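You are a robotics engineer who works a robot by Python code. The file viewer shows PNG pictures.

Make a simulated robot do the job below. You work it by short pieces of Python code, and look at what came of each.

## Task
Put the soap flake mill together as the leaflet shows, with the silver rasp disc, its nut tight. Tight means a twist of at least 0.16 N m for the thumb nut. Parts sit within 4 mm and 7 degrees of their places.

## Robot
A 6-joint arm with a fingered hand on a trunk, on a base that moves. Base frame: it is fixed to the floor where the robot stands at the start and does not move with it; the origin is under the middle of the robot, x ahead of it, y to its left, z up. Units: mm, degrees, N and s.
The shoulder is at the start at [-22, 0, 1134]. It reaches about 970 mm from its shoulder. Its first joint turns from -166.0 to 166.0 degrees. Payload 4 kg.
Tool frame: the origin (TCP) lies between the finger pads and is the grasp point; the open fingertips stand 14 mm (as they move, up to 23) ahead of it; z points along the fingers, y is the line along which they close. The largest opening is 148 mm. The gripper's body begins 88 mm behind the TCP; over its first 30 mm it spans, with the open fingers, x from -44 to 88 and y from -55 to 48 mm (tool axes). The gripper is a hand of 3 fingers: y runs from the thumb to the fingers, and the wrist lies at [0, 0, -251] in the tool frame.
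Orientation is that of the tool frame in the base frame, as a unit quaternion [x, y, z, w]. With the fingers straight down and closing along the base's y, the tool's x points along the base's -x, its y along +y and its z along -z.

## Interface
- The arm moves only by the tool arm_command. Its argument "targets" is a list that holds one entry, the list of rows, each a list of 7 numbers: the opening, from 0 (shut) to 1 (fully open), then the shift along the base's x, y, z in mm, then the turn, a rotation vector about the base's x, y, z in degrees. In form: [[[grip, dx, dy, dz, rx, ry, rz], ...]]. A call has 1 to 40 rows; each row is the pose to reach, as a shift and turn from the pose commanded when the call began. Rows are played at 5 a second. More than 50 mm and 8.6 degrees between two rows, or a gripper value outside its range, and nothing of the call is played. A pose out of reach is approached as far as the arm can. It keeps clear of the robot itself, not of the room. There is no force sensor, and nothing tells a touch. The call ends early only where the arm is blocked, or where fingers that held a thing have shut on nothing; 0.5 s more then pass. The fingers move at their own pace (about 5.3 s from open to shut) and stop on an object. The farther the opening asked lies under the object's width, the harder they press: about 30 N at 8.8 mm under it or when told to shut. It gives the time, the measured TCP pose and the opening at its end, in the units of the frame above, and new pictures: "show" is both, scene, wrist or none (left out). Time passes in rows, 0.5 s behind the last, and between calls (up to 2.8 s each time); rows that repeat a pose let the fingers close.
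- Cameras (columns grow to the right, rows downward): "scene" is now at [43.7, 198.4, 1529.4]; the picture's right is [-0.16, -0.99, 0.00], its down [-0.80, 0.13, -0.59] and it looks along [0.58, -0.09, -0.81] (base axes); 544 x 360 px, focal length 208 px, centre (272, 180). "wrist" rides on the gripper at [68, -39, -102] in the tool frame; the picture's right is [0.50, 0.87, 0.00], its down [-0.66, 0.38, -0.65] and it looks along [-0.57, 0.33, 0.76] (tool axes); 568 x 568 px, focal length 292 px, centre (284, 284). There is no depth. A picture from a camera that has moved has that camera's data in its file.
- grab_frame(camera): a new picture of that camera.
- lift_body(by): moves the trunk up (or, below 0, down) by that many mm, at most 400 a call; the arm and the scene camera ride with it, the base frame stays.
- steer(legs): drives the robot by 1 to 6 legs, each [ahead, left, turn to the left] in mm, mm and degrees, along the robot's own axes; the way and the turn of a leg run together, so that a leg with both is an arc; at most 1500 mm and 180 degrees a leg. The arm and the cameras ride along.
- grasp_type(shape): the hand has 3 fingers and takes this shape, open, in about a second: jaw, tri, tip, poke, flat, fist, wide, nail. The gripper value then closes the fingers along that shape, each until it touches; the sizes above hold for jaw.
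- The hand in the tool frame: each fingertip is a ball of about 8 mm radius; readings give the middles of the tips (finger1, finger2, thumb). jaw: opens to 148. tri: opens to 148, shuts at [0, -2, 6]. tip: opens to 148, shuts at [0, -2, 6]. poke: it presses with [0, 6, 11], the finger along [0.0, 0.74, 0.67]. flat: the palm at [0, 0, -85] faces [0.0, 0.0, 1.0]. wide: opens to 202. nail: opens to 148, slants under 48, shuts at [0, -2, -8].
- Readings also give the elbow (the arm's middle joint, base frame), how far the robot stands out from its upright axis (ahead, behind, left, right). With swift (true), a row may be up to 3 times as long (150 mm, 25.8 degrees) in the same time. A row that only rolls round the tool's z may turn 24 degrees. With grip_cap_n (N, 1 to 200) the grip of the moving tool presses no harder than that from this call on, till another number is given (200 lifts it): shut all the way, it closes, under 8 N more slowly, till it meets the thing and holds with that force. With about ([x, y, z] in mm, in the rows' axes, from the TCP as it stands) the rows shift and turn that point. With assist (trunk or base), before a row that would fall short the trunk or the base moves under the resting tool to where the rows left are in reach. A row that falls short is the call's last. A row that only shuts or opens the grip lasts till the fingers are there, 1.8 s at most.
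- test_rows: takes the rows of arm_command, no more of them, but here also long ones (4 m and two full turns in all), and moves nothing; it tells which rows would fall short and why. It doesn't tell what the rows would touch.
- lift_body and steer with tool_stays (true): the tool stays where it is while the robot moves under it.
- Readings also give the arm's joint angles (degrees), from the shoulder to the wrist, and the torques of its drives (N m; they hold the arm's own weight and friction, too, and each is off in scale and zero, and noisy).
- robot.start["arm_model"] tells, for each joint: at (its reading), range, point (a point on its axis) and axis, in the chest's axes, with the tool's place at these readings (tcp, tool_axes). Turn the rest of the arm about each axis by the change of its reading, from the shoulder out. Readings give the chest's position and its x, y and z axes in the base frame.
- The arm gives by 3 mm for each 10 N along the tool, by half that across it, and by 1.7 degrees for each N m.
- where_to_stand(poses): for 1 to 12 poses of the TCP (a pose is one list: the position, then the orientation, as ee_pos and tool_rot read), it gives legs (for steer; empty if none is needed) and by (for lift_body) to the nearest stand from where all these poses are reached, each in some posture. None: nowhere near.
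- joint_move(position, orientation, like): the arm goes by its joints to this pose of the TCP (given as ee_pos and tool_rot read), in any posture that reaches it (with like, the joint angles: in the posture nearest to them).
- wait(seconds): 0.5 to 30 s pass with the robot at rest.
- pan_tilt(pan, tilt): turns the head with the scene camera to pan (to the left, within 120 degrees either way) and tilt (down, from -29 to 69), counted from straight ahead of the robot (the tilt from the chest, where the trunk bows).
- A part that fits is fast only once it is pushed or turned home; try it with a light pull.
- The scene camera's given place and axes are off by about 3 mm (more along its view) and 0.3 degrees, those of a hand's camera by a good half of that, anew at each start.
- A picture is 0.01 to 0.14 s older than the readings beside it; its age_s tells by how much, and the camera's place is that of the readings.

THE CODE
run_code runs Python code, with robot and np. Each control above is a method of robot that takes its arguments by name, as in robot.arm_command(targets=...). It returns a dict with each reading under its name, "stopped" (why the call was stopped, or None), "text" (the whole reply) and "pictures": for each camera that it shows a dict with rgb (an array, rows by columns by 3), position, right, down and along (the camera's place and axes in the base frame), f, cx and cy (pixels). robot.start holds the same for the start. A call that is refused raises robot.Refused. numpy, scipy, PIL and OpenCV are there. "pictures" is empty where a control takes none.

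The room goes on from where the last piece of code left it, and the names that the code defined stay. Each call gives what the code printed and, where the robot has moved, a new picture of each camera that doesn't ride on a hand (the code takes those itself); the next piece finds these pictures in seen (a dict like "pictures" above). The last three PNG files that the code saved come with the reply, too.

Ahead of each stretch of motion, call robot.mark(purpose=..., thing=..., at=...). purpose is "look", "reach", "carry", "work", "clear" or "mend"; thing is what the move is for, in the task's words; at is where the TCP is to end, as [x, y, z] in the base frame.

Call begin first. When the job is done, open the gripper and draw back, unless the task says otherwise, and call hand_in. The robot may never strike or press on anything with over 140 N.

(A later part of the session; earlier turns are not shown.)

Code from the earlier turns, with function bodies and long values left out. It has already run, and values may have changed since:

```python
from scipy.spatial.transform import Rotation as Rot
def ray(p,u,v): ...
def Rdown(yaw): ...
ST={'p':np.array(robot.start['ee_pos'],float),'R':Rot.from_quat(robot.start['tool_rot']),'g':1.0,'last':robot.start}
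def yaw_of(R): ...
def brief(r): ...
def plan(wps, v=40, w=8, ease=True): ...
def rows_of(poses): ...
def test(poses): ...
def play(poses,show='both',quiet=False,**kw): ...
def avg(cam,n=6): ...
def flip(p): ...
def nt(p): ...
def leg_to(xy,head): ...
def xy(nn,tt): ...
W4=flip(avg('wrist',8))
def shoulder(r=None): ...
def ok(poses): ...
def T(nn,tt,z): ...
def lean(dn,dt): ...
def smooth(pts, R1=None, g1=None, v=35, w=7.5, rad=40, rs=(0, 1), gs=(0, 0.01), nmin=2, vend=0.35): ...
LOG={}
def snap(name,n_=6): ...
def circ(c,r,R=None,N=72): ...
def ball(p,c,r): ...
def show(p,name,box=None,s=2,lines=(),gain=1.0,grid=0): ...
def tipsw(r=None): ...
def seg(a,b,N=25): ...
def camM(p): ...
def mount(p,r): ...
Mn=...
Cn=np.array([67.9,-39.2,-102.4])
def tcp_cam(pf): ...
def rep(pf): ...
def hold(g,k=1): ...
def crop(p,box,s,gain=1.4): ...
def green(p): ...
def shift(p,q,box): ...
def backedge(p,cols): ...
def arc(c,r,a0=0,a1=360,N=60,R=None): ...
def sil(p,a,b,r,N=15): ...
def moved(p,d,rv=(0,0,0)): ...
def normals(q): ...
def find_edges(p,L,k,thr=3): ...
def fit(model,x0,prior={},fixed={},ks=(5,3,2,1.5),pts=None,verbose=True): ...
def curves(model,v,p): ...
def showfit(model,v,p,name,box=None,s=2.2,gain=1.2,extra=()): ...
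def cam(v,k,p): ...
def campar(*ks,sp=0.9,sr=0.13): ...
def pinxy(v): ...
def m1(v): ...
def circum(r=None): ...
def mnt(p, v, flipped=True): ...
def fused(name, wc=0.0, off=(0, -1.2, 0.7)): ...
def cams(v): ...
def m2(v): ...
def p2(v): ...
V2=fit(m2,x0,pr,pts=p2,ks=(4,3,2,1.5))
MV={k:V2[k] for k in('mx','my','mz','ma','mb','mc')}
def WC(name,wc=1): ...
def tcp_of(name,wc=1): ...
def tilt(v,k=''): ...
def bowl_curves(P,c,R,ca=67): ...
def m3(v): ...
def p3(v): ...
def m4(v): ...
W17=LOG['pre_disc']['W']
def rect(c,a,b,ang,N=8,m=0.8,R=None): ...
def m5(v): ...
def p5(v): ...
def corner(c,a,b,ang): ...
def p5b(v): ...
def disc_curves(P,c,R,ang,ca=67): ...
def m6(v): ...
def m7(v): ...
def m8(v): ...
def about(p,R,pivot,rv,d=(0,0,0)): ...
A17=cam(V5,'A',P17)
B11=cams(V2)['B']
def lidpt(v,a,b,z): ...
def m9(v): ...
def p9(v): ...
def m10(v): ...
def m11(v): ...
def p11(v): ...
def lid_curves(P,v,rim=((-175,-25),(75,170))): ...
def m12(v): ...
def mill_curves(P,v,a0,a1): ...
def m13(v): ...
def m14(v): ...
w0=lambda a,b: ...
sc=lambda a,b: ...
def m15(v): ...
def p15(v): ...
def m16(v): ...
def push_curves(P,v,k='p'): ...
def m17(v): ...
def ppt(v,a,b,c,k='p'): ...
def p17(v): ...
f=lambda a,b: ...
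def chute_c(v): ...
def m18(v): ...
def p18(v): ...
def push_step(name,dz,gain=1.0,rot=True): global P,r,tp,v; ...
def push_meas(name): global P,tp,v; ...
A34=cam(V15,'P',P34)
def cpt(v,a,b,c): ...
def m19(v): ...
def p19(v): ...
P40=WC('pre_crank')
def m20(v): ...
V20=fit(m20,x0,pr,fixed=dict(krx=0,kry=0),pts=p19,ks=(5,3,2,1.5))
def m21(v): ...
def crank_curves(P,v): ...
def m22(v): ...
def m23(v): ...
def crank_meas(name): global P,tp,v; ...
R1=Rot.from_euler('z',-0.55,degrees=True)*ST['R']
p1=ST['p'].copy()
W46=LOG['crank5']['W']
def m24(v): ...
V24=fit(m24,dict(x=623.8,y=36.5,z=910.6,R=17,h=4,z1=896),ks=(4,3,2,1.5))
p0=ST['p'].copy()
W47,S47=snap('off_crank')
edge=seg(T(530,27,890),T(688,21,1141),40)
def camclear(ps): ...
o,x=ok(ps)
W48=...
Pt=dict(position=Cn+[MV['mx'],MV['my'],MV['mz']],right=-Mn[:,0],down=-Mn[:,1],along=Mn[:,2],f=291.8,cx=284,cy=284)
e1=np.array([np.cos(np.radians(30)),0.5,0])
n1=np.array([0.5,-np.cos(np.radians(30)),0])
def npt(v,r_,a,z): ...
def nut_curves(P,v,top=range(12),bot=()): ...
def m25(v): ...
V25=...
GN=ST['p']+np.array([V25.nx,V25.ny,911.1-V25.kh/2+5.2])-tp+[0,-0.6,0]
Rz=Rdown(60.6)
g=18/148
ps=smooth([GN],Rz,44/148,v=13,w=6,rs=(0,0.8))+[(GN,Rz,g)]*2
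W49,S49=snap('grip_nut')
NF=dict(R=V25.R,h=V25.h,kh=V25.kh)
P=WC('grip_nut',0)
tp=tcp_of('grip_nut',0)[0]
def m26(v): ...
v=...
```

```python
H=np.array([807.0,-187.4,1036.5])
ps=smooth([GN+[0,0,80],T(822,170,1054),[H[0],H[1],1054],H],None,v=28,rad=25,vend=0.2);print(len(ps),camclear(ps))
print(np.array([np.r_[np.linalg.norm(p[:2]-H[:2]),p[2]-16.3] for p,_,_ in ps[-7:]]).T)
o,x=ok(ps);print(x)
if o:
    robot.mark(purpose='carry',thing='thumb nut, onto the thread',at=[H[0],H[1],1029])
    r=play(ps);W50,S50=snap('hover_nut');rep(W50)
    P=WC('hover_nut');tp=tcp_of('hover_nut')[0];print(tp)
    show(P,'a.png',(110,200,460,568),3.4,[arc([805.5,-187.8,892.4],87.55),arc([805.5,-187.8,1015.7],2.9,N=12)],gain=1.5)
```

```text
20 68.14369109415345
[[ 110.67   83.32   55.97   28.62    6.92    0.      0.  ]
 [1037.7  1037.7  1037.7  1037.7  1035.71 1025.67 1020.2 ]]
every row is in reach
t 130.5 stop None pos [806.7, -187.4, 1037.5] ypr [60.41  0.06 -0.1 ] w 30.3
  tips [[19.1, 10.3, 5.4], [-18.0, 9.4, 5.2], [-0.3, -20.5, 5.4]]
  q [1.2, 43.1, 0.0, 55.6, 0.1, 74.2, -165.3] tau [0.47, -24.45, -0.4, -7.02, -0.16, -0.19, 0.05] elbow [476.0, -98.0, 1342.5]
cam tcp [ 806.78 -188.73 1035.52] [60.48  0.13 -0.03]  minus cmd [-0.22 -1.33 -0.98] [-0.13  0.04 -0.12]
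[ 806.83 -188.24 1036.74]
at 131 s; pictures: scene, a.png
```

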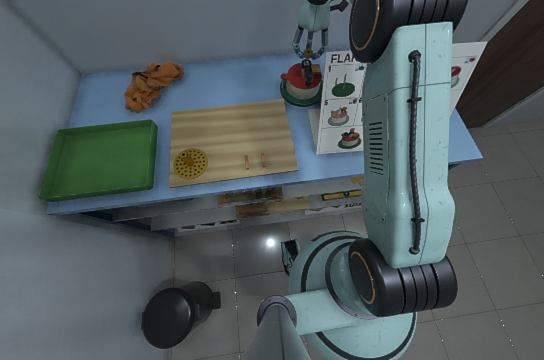

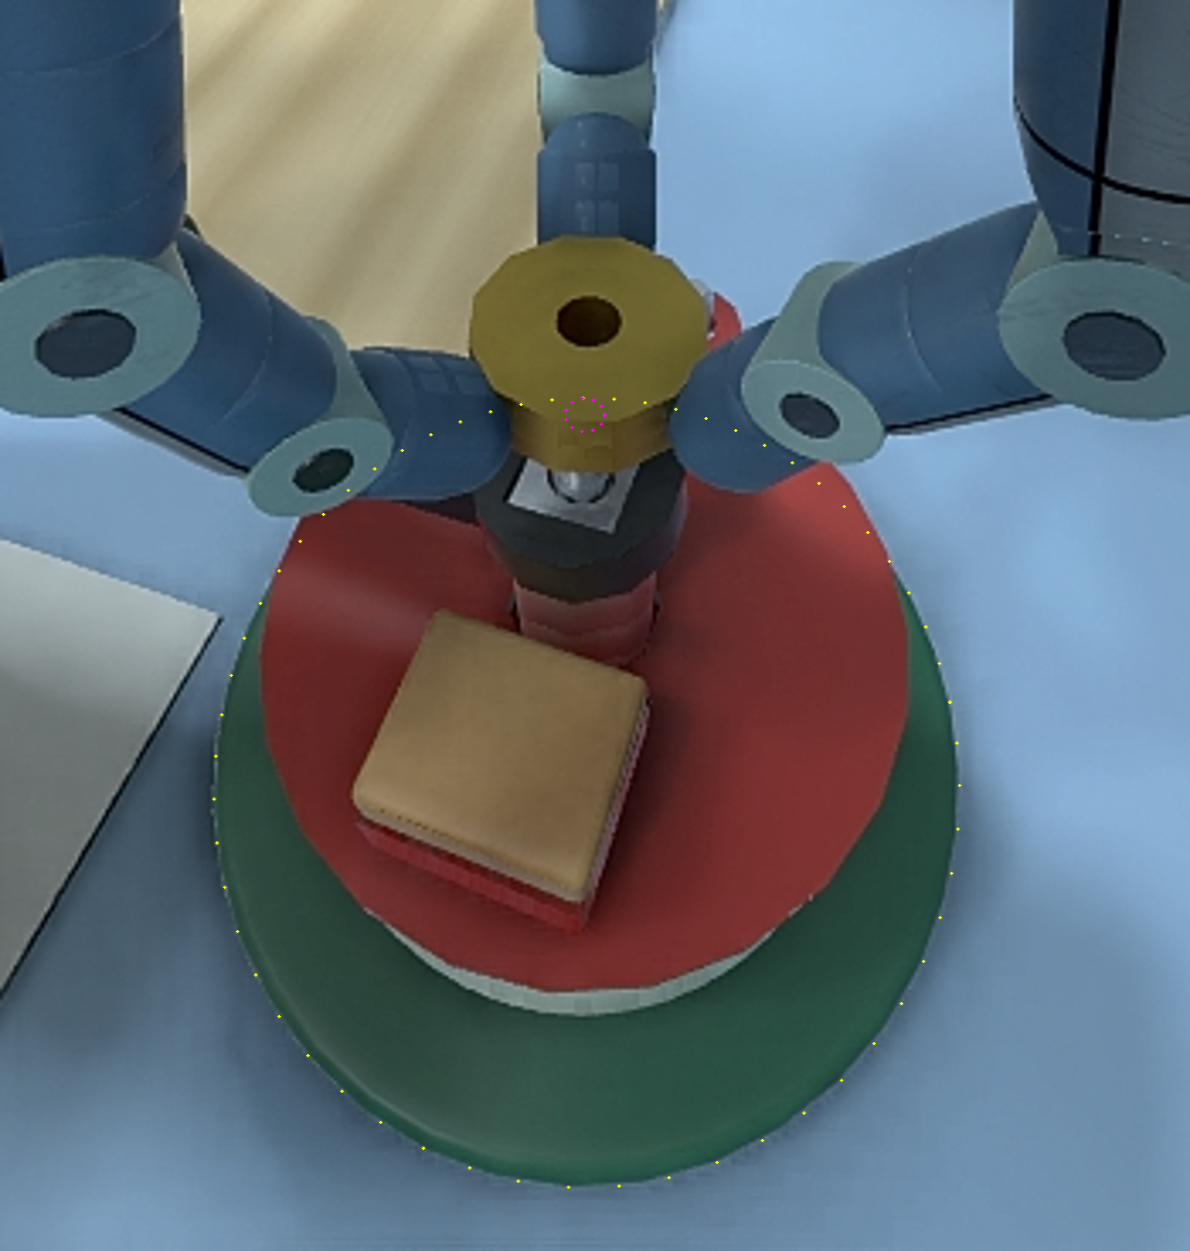

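```python
def camdir(P): return np.degrees(np.arctan2(-P['along'][1],-P['along'][0]))
def m27(v):
    a=camdir(P)
    return nut_curves(P,v,top=(-1,0,3,4,5,6,7,8,9),bot=(-1,0,1))+[(P,arc([v.x,v.y,892.4+v.dz],87.55,a-88,a+88,70))]
def nut_meas(name,wc=0,dzn=1.5,img='a.png',do_snap=True):
    global v,tp,P
    if do_snap: snap(name)
    P=WC(name,wc);tp=tcp_of(name,wc)[0]
    v=fit(m27,dict(nx=tp[0],ny=tp[1],nz=tp[2]+dzn,nrx=0,nry=0,nang=camdir(P)-16,x=805.5,y=-187.8,dz=0),fixed=NF,prior=dict(nrx=(0,2),nry=(0,2),dz=(0,.7)),ks=(7,5,3,2,1.5))
    print('tip - nut bottom',np.array([v.x,v.y,1015.7+v.dz])-npt(v,0,0,-18.2),'nut-tcp',npt(v,0,0,0)-tp,'tcp-cmd',tp-ST['p'],'nut top',round(v.nz-v.dz,2),'turn in hand',round((v.nang-camdir(P)+30)%30-15,1))
    if img: showfit(m27,v,LOG[name]['W'],img,(200,220,370,390),6,gain=1.6)
nut_meas('hover_nut',1,do_snap=False)
```

```text
nx=806.12(0.08) ny=-188.35(0.31) nz=1038.43(0.42) nrx=-0.68(0.55) nry=-0.00(0.79) nang=-106.74(1.85) x=805.35(0.10) y=-187.42(0.08) dz=-0.77(0.42)
tip - nut bottom [-0.76  1.15 -5.3 ] nut-tcp [-0.71 -0.11  1.69] tcp-cmd [-0.17 -0.84  0.24] nut top 1039.2 turn in hand -2.3
at 131 s; pictures: a.png
```

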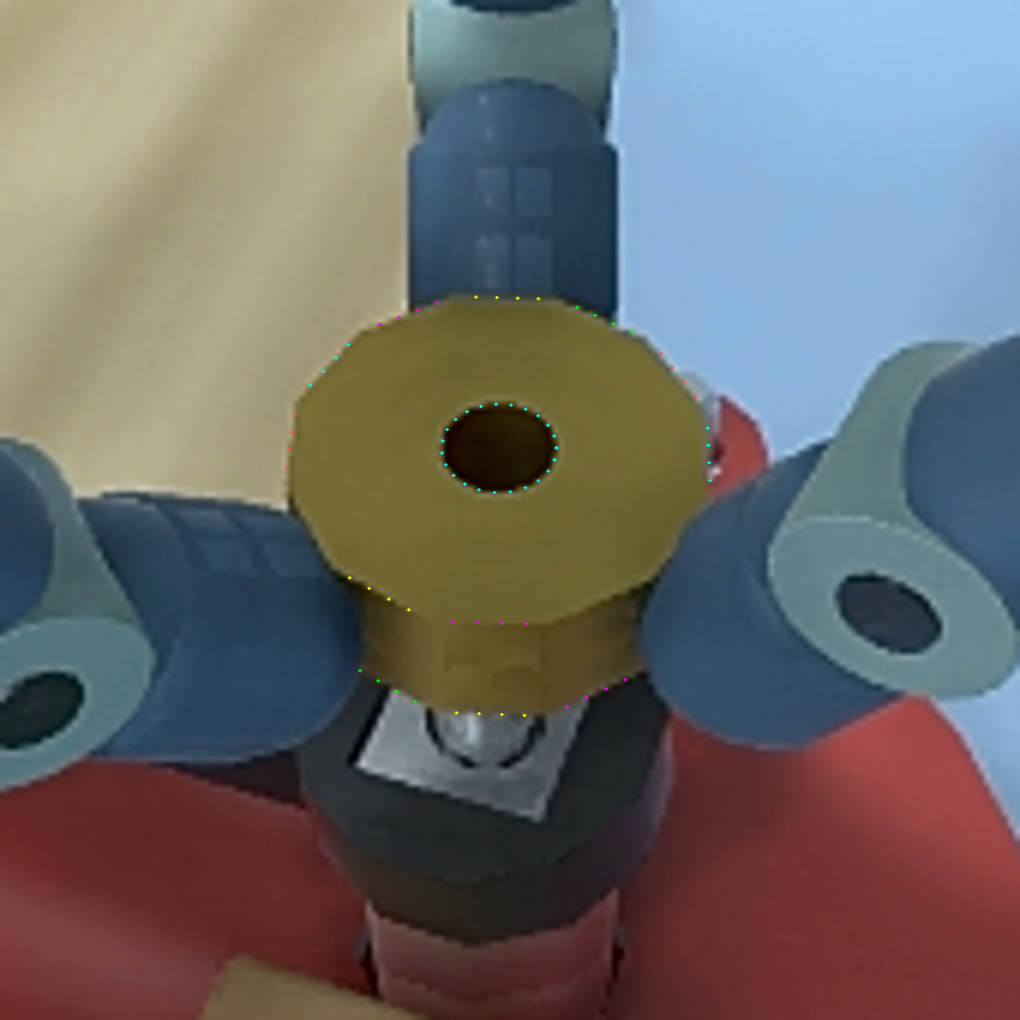

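```python
p1=ST['p']+[-0.75,0.5,0]
r=play([(p1+[0,0,-k],Rz,g) for k in (1.5,3.5,5.5,7.5,9.3)]);nut_meas('nut2')
```

```text
t 131.8 stop None pos [807.3, -189.2, 1026.4] ypr [60.41  0.06 -0.1 ] w 30.3
  tips [[19.1, 10.3, 5.4], [-18.0, 9.4, 5.2], [-0.3, -20.5, 5.4]]
  q [1.1, 43.4, 0.0, 56.7, 0.0, 72.7, -165.3] tau [0.49, -23.95, -0.65, -7.13, -0.21, -0.27, 0.02] elbow [474.8, -100.1, 1342.3]
nx=805.95(0.07) ny=-188.49(0.29) nz=1027.64(0.39) nrx=-0.65(0.53) nry=0.36(0.78) nang=-105.82(1.72) x=805.60(0.10) y=-187.56(0.08) dz=-0.95(0.42)
tip - nut bottom [-0.23  1.13  5.31] nut-tcp [-0.56 -0.15  1.46] tcp-cmd [ 0.26 -1.44 -1.02] nut top 1028.59 turn in hand -1.2
at 132 s; pictures: scene, a.png
```

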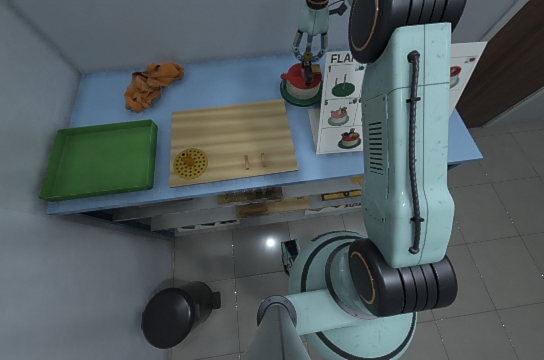

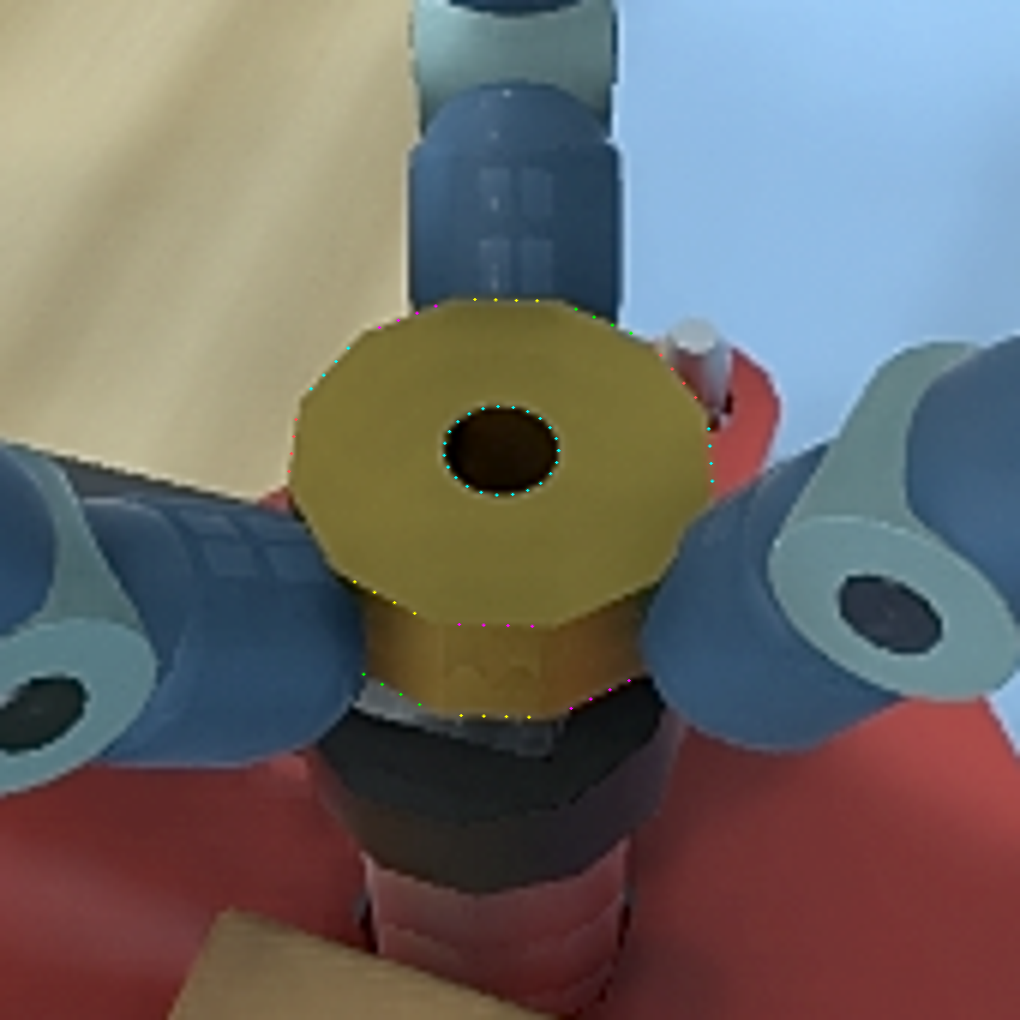

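```python
p1=ST['p']+[0,0.3,0]
r=play([(p1+[0,0,-k],Rz,g) for k in (1.5,3.2,5)]);nut_meas('nut3')
```

```text
t 132.7 stop None pos [805.6, -187.0, 1022.0] ypr [60.41  0.12 -0.2 ] w 30.2
  tips [[19.1, 10.3, 5.4], [-18.0, 9.4, 5.2], [-0.3, -20.5, 5.4]]
  q [1.0, 43.4, 0.0, 57.5, 0.0, 71.9, -165.2] tau [-0.23, -23.47, -0.6, -7.37, 0.03, -0.13, 0.01] elbow [474.8, -100.1, 1342.3]
nx=805.16(0.07) ny=-187.42(0.33) nz=1023.22(0.44) nrx=-0.89(0.55) nry=0.33(0.80) nang=-106.38(1.81) x=805.08(0.10) y=-187.07(0.07) dz=-0.81(0.40)
tip - nut bottom [0.02 0.63 9.86] nut-tcp [-0.55 -0.35  1.67] tcp-cmd [-0.54 -0.47 -0.65] nut top 1024.04 turn in hand -1.7
at 133 s; pictures: scene, a.png
```

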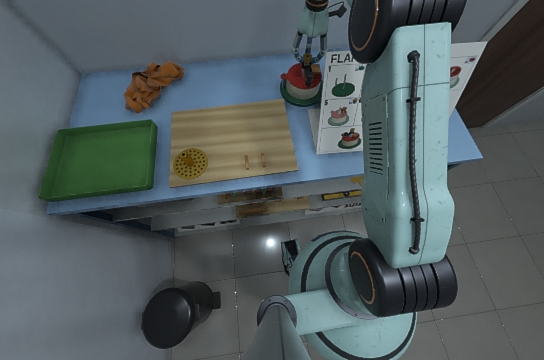

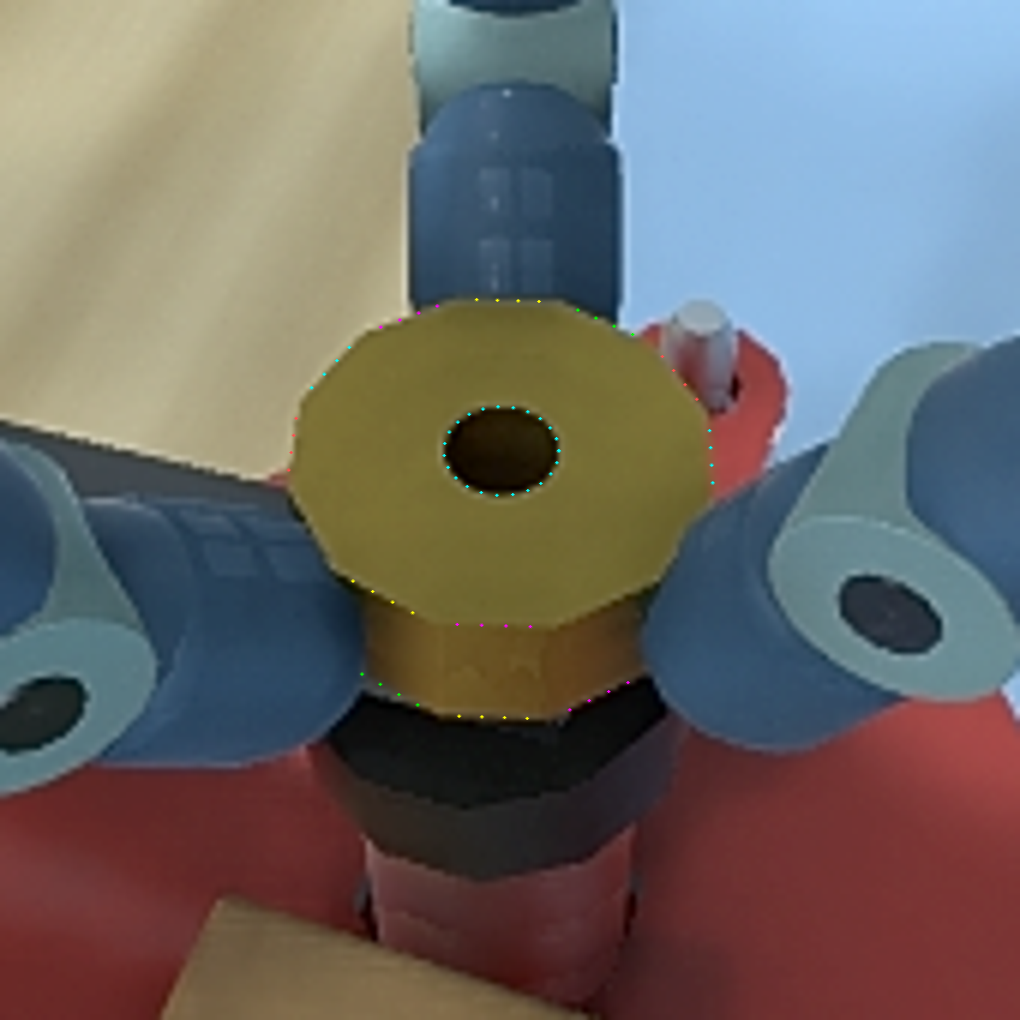

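```python
p1=ST['p']+[0,-0.3,0]
r=play([(p1+[0,0,-k],Rz,g) for k in (1.3,2.6,3.8)]);nut_meas('nut4')
```

```text
t 133.4 stop None pos [804.8, -187.2, 1020.4] ypr [60.41  0.02 -0.26] w 30.2
  tips [[19.1, 10.3, 5.4], [-18.0, 9.4, 5.2], [-0.3, -20.5, 5.4]]
  q [1.1, 43.4, 0.0, 57.7, 0.0, 71.6, -165.2] tau [0.38, -19.87, -0.34, -5.12, -0.04, -0.13, -0.05] elbow [474.8, -100.1, 1342.3]
nx=804.80(0.08) ny=-187.83(0.30) nz=1022.75(0.40) nrx=-0.22(0.54) nry=-0.19(0.81) nang=-105.96(1.82) x=805.03(0.10) y=-187.12(0.07) dz=-0.58(0.40)
tip - nut bottom [ 0.17  0.78 10.57] nut-tcp [-0.61 -0.52  2.15] tcp-cmd [-0.84 -0.4   2.2 ] nut top 1023.33 turn in hand -1.2
at 133 s; pictures: scene, a.png
```

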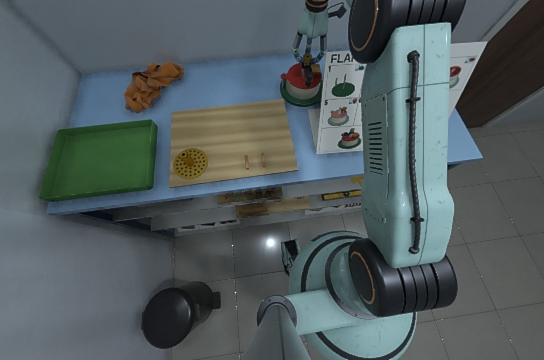

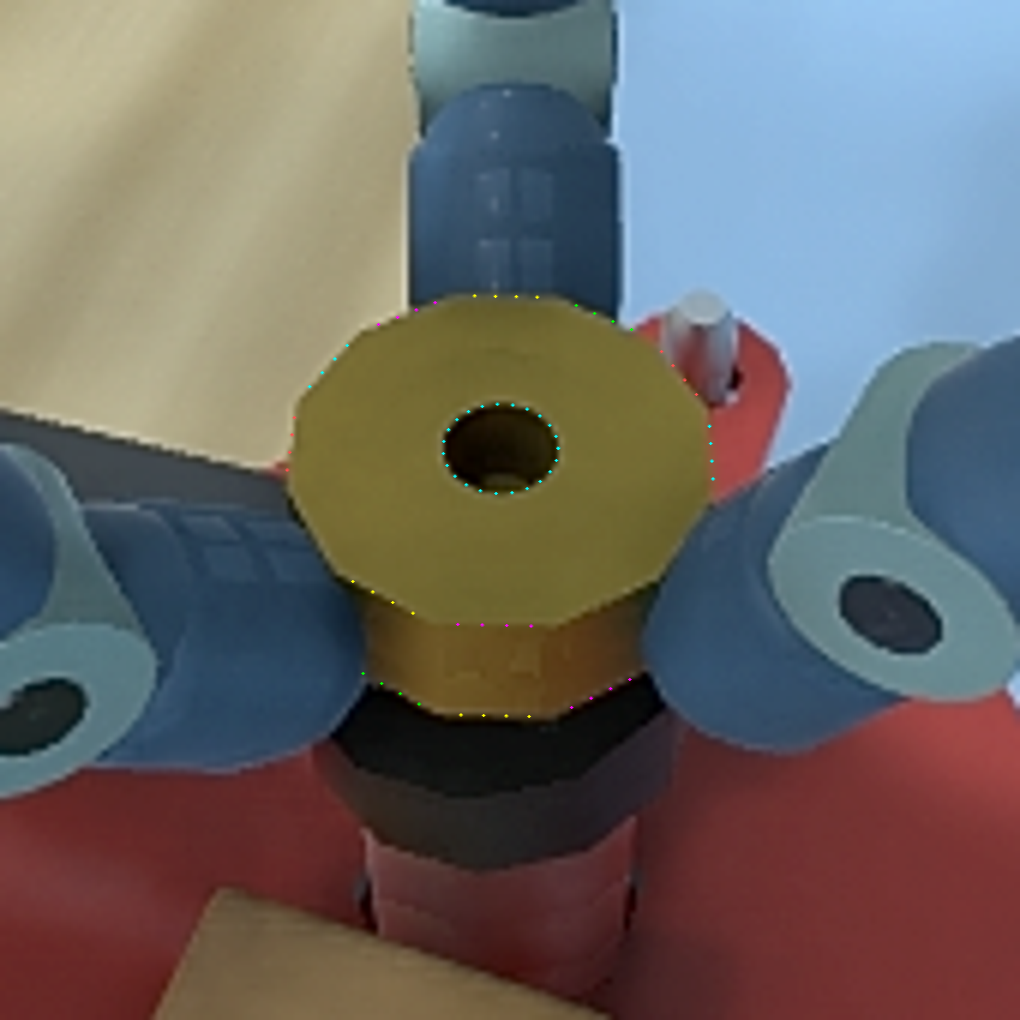

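```python
PSI=60.6
def roll(deg,g,dz=0,step=22):
    global PSI
    N=int(np.ceil(abs(deg)/step))+1;w=np.r_[0.5,np.ones(max(N-2,0)),0.5];s=np.cumsum(w)/w.sum()
    ps=[(ST['p']+[0,0,dz*k],Rdown(PSI+deg*k),g) for k in s];return ps
ps=roll(-330,g);print(len(ps),camclear(ps));o,x=ok(ps);print(x)
if o:
    robot.mark(purpose='work',thing='thumb nut, screw it on',at=ST['p'].tolist())
    r=play(ps);PSI-=330;nut_meas('nut5')
    show(LOG['nut5']['W'],'b.png',(110,200,460,568),3,gain=1.5)
```

```text
16 43.56826752142232
every row is in reach
t 137.0 stop None pos [805.5, -187.9, 1018.1] ypr [90.32  0.16 -0.16] w 31.0
  tips [[18.0, 10.0, 4.0], [-17.9, 8.8, 4.0], [-0.3, -20.5, 5.4]]
  q [1.1, 43.4, 0.0, 58.0, 0.1, 71.2, 164.8] tau [0.85, -20.35, -0.52, -5.74, -0.14, 0.01, 0.03] elbow [474.8, -100.1, 1342.3]
nx=805.59(0.16) ny=-188.41(0.25) nz=1021.04(0.39) nrx=-0.28(0.57) nry=0.26(0.78) nang=-76.62(1.82) x=805.15(0.08) y=-187.77(0.08) dz=-0.88(0.35)
tip - nut bottom [-0.36  0.73 11.98] nut-tcp [-0.01 -0.51  2.59] tcp-cmd [-0.65 -1.    0.05] nut top 1021.92 turn in hand -1.8
at 137 s; pictures: scene, a.png, b.png
```

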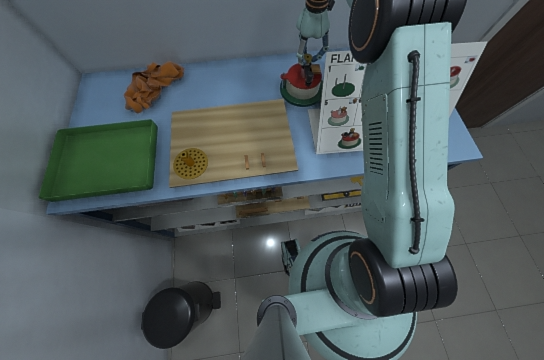

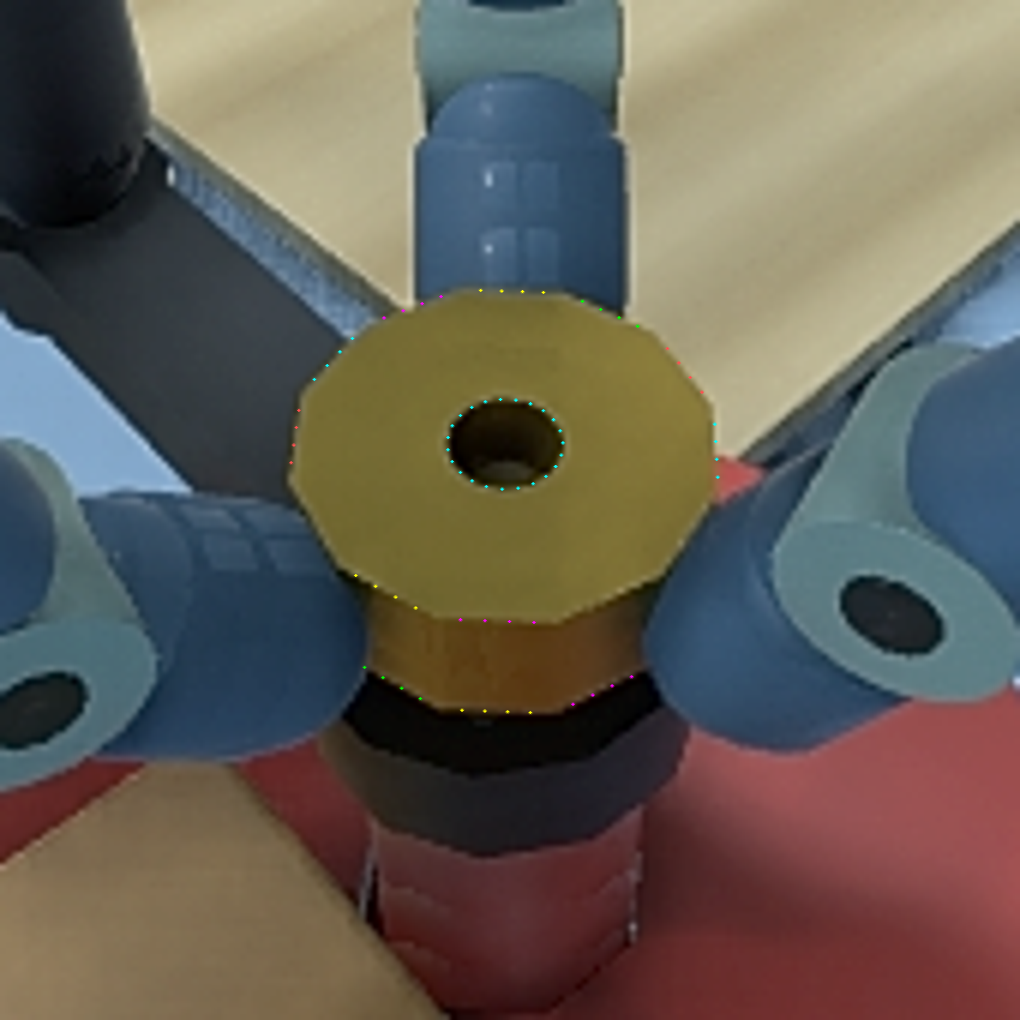

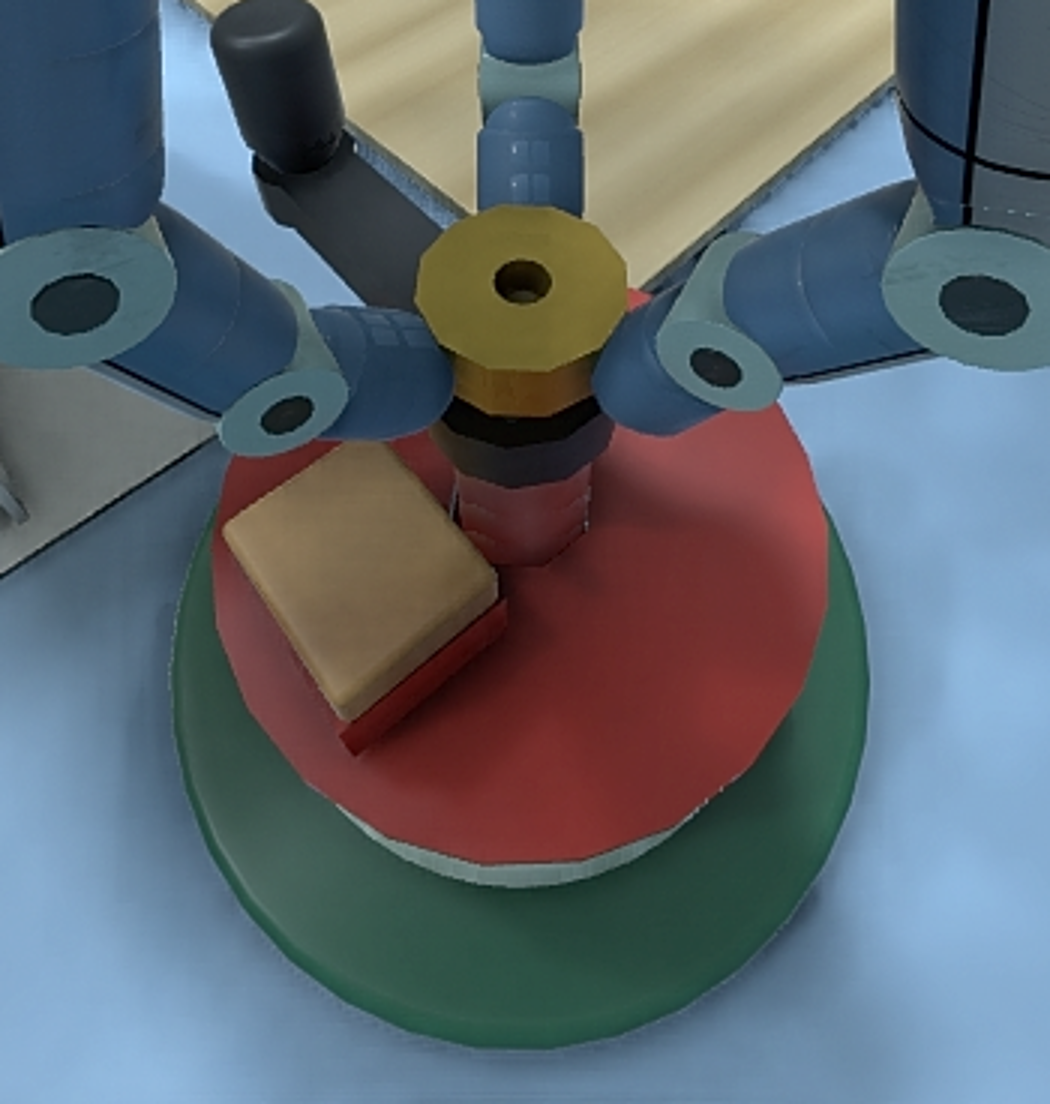

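```python
go=42/148
def stroke(name,d,fwd=330,back=None,cap=8):
    global PSI,r
    back=60.6-PSI if back is None else back
    p0=ST['p'].copy();p1=p0+np.array(d)
    ps=[(p0,ST['R'],go),(p1,Rdown(PSI+8),go)]
    def sw(a0,deg,gg):
        N=int(np.ceil(abs(deg)/22.5))+1;w=np.r_[0.5,np.ones(max(N-2,0)),0.5];return [(p1,Rdown(a0+deg*k),gg) for k in np.cumsum(w)/w.sum()]
    ps+=sw(PSI+8,back-8,go)+[(p1,Rdown(PSI+back),g)]+sw(PSI+back,-fwd,g)
    robot.mark(purpose='work',thing='thumb nut, screw it down',at=p1.tolist())
    r=play(ps,grip_cap_n=cap);PSI+=back-fwd;nut_meas(name,dzn=1.0)
    show(LOG[name]['W'],'b.png',(110,170,460,568),2.4,gain=1.5)
stroke('nut6',[-0.5,0.2,2.0])
```

```text
t 146.4 stop None pos [805.2, -188.0, 1017.7] ypr [90.81  0.08  0.24] w 31.9
  tips [[18.5, 11.5, 5.0], [-18.5, 9.9, 4.4], [0.3, -21.5, 5.0]]
  q [1.2, 43.6, 0.0, 57.6, 0.1, 71.9, 164.4] tau [1.87, -26.88, -0.27, -8.66, -0.51, -0.21, -0.02] elbow [476.4, -101.1, 1344.7]
nx=805.08(0.16) ny=-188.30(0.24) nz=1020.69(0.37) nrx=-0.61(0.53) nry=-0.11(0.74) nang=-74.92(1.67) x=804.69(0.09) y=-187.83(0.07) dz=-0.35(0.35)
tip - nut bottom [-0.42  0.66 12.86] nut-tcp [ 0.18 -0.52  2.07] tcp-cmd [-0.85 -1.08 -1.79] nut top 1021.04 turn in hand -0.9
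at 146 s; pictures: scene, a.png, b.png
```

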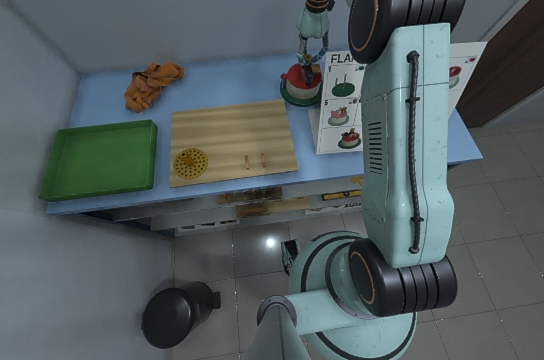

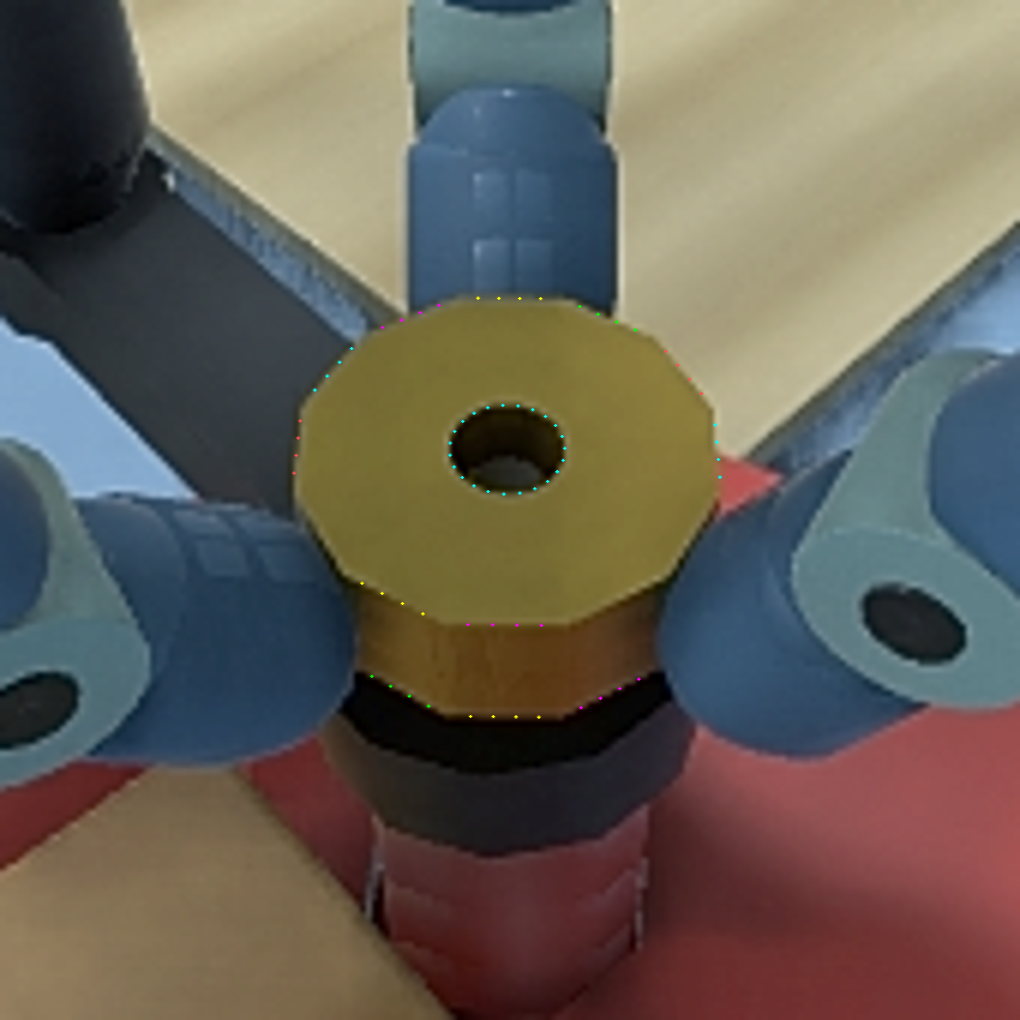

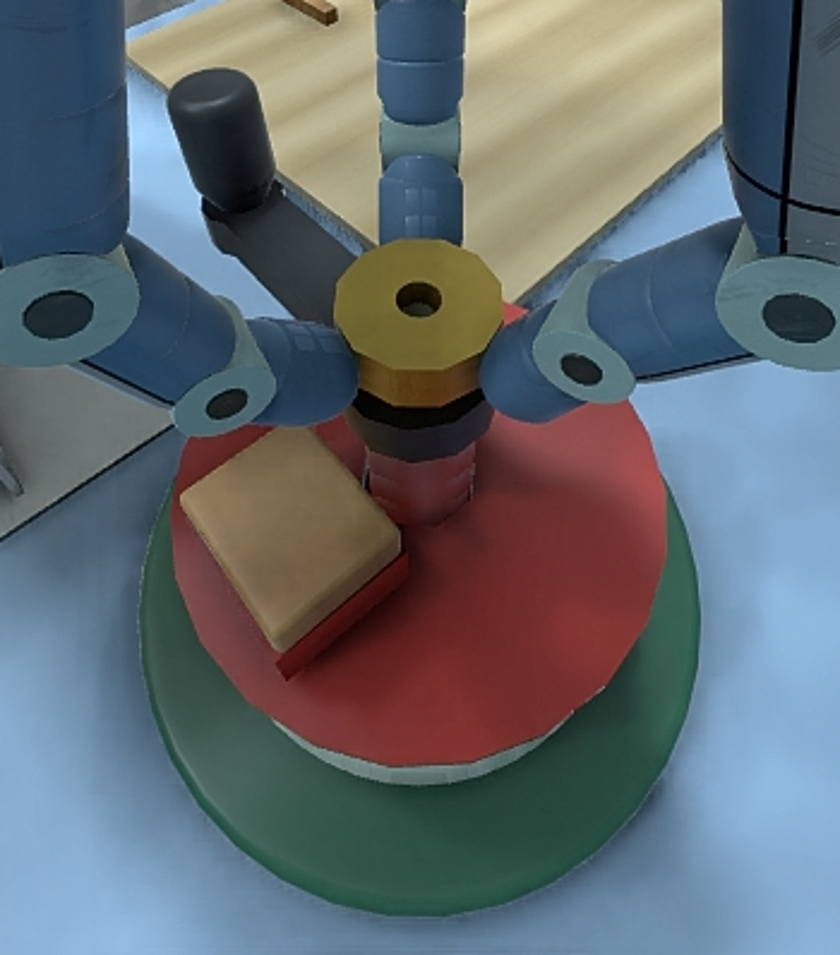

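```python
stroke('nut7',[0,-0.5,-1.5])
```

```text
t 155.3 stop None pos [806.8, -188.5, 1018.1] ypr [90.32 -0.16 -0.  ] w 27.3
  tips [[18.0, 10.6, 5.3], [-19.2, 10.8, 6.5], [0.0, -20.6, 5.0]]
  q [1.2, 43.8, 0.0, 57.3, 0.3, 72.0, 164.7] tau [-0.88, -26.02, -0.28, -8.72, 0.39, -0.23, -0.03] elbow [477.2, -101.7, 1342.3]
nx=805.55(0.17) ny=-188.02(0.25) nz=1019.31(0.39) nrx=-0.19(0.55) nry=0.25(0.76) nang=-74.21(1.70) x=805.40(0.09) y=-187.46(0.07) dz=-0.65(0.35)
tip - nut bottom [-0.07  0.62 13.94] nut-tcp [-0.34  0.09  1.27] tcp-cmd [ 0.14 -0.91 -0.86] nut top 1019.96 turn in hand 0.4
at 155 s; pictures: scene, a.png, b.png
```

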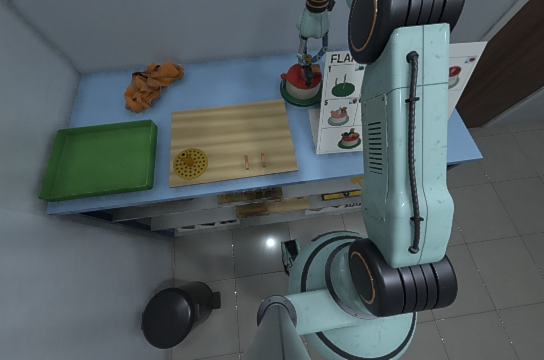

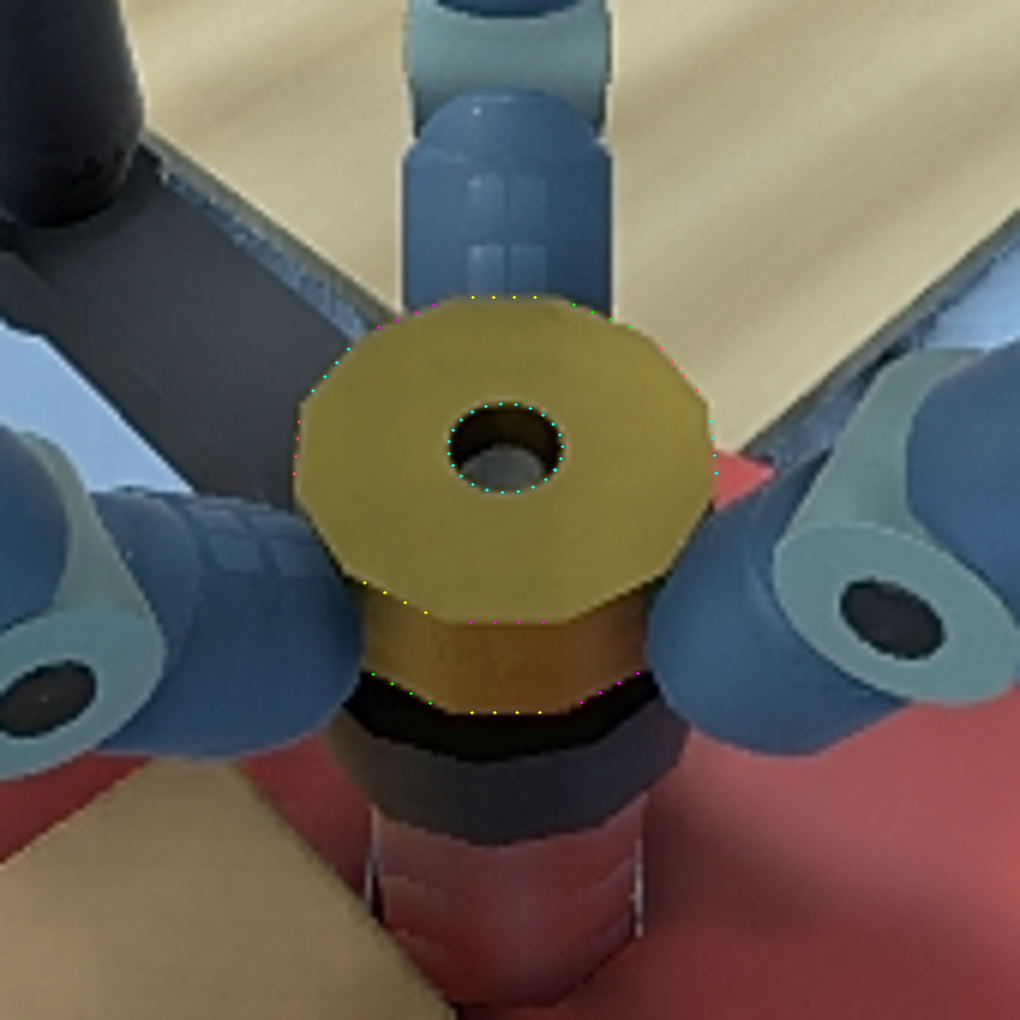

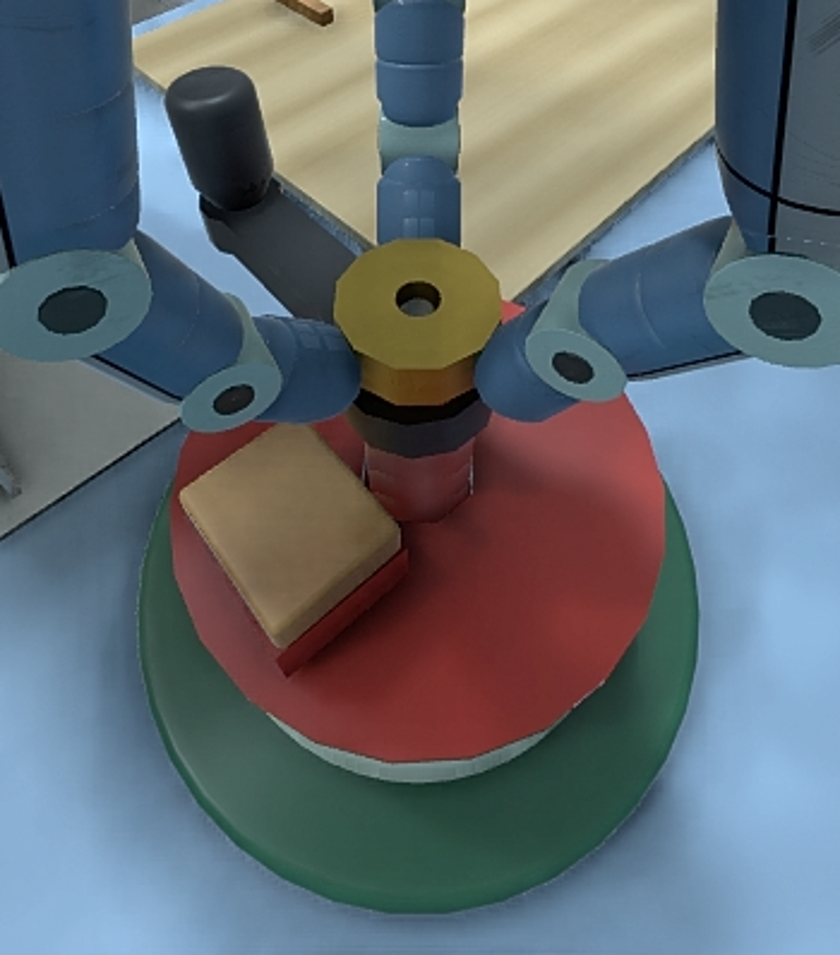

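```python
A=cams(V2)['A']
def zon(P,uv,c,rad):
    o_,d=ray(P,*uv);D=np.linalg.norm(np.array(c)-o_[:2])-rad;return o_[2]+d[2]*D/np.linalg.norm(d[:2])
print(zon(A,(50+660/3,260+197/3),(V2.x,V2.y),4.9),zon(A,(50+660/3,260+77/3),(V2.x,V2.y),0))
F=cams(V2)['F'];print(zon(F,(120+514/3.2,180+214/3.2),(V2.x0,V2.y0),4.9),zon(F,(120+517/3.2,180+67/3.2),(V2.x0,V2.y0),0))
for rad in (8,9,10,11): print(rad,zon(A17,(320+378/16,160+526/16),(624,37.2),rad),zon(A17,(320+378/16,160+508/16),(624,37.2),16),zon(A17,(320+394/16,160+265/16),(624,37.2),0))
show(W4,'a.png',(170,490,280,560),11,gain=1.4);show(W4,'b.png',(295,400,385,480),12,gain=1.4)
```

```text
999.9265597847957 1015.3943083238091
999.5451728234606 1015.3311089350218
8 892.4672837587261 898.7894265368186 910.702463715668
9 893.0616966159927 898.7894265368186 910.702463715668
10 893.6561094732592 898.7894265368186 910.702463715668
11 894.2505223305258 898.7894265368186 910.702463715668
at 155 s; pictures: a.png, b.png
```

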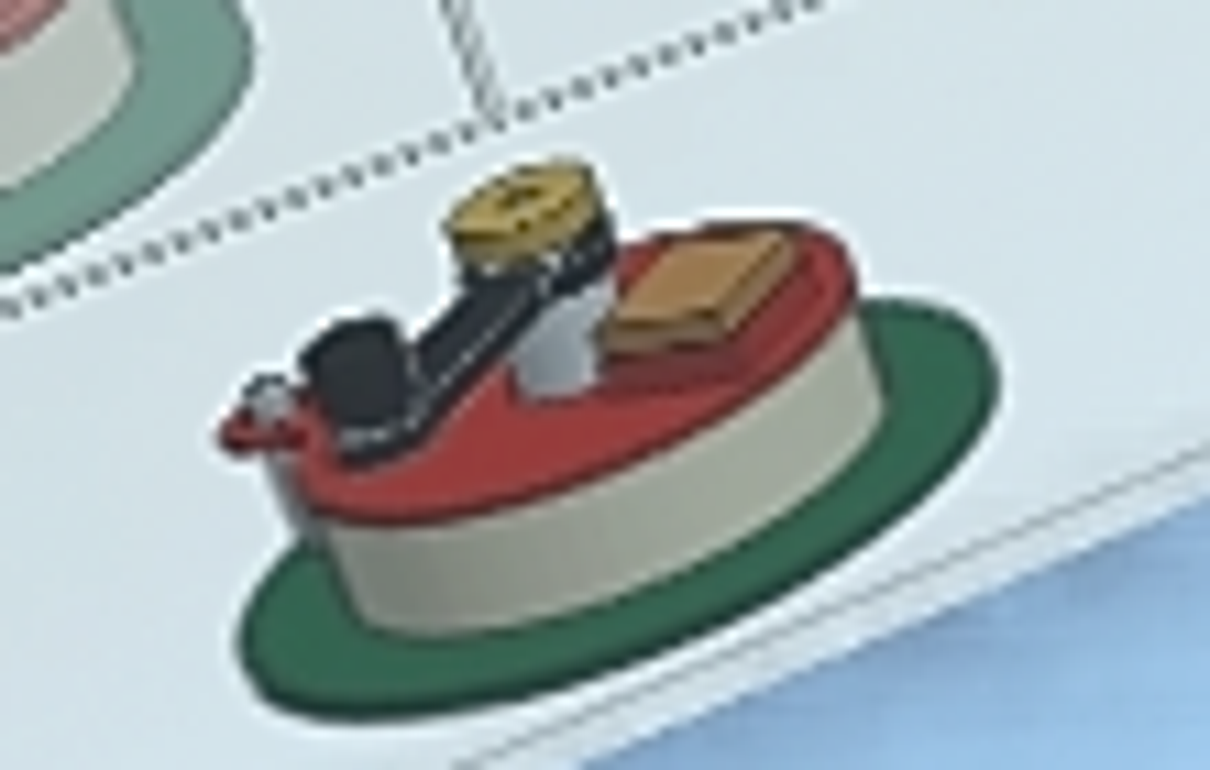

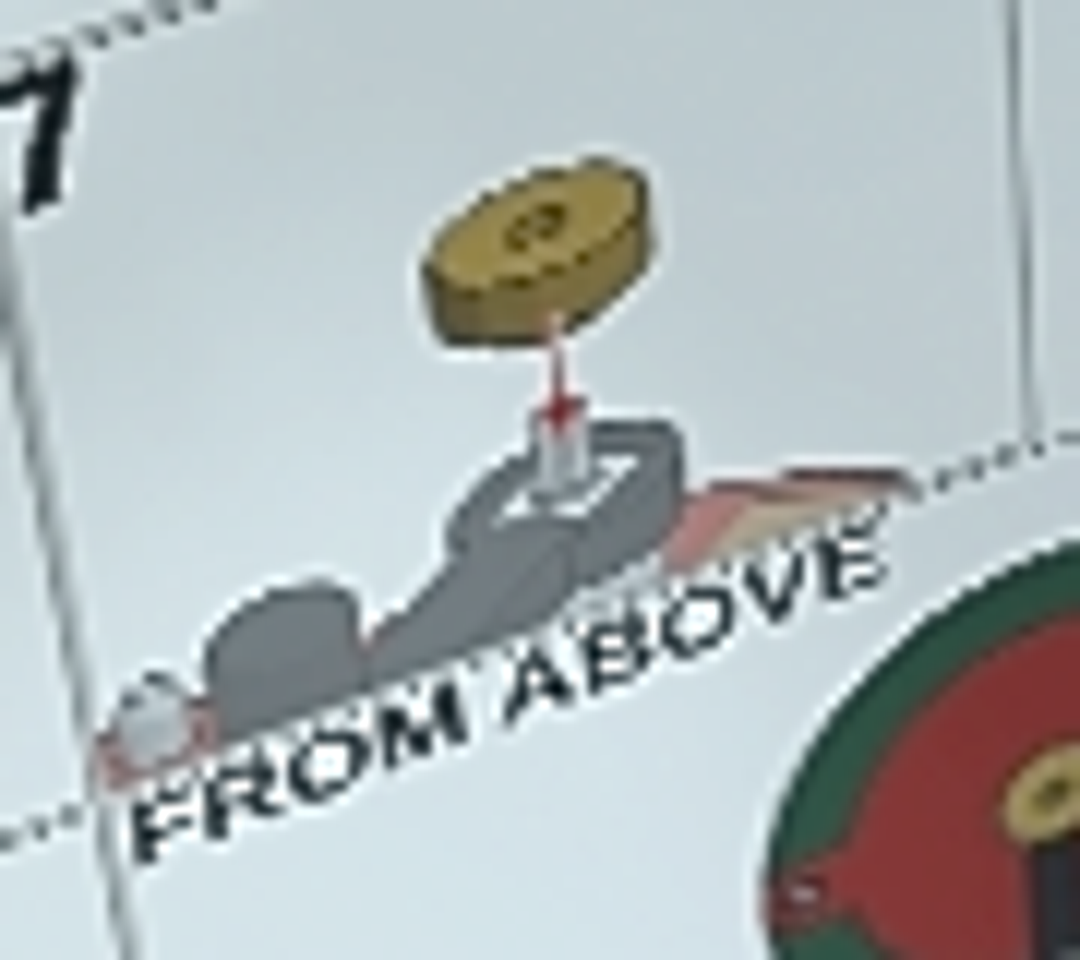

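```python
stroke('nut8',[0,0.25,-1.15])
```

```text
t 164.5 stop None pos [805.7, -186.7, 1017.8] ypr [90.32 -0.32 -0.  ] w 30.5
  tips [[17.7, 10.4, 5.3], [-18.6, 11.3, 6.0], [0.0, -20.6, 5.0]]
  q [1.2, 43.8, 0.0, 57.5, 0.4, 71.8, 164.7] tau [-1.4, -25.29, -0.44, -7.61, 0.58, -0.34, 0.04] elbow [477.2, -101.7, 1342.3]
nx=805.08(0.16) ny=-187.15(0.25) nz=1018.35(0.39) nrx=-0.35(0.57) nry=0.08(0.77) nang=-73.83(1.77) x=804.99(0.08) y=-186.54(0.07) dz=-0.46(0.34)
tip - nut bottom [-0.06  0.73 15.09] nut-tcp [-0.07 -0.26  0.74] tcp-cmd [-0.6   0.06 -0.14] nut top 1018.81 turn in hand 1.0
at 164 s; pictures: scene, a.png, b.png
```

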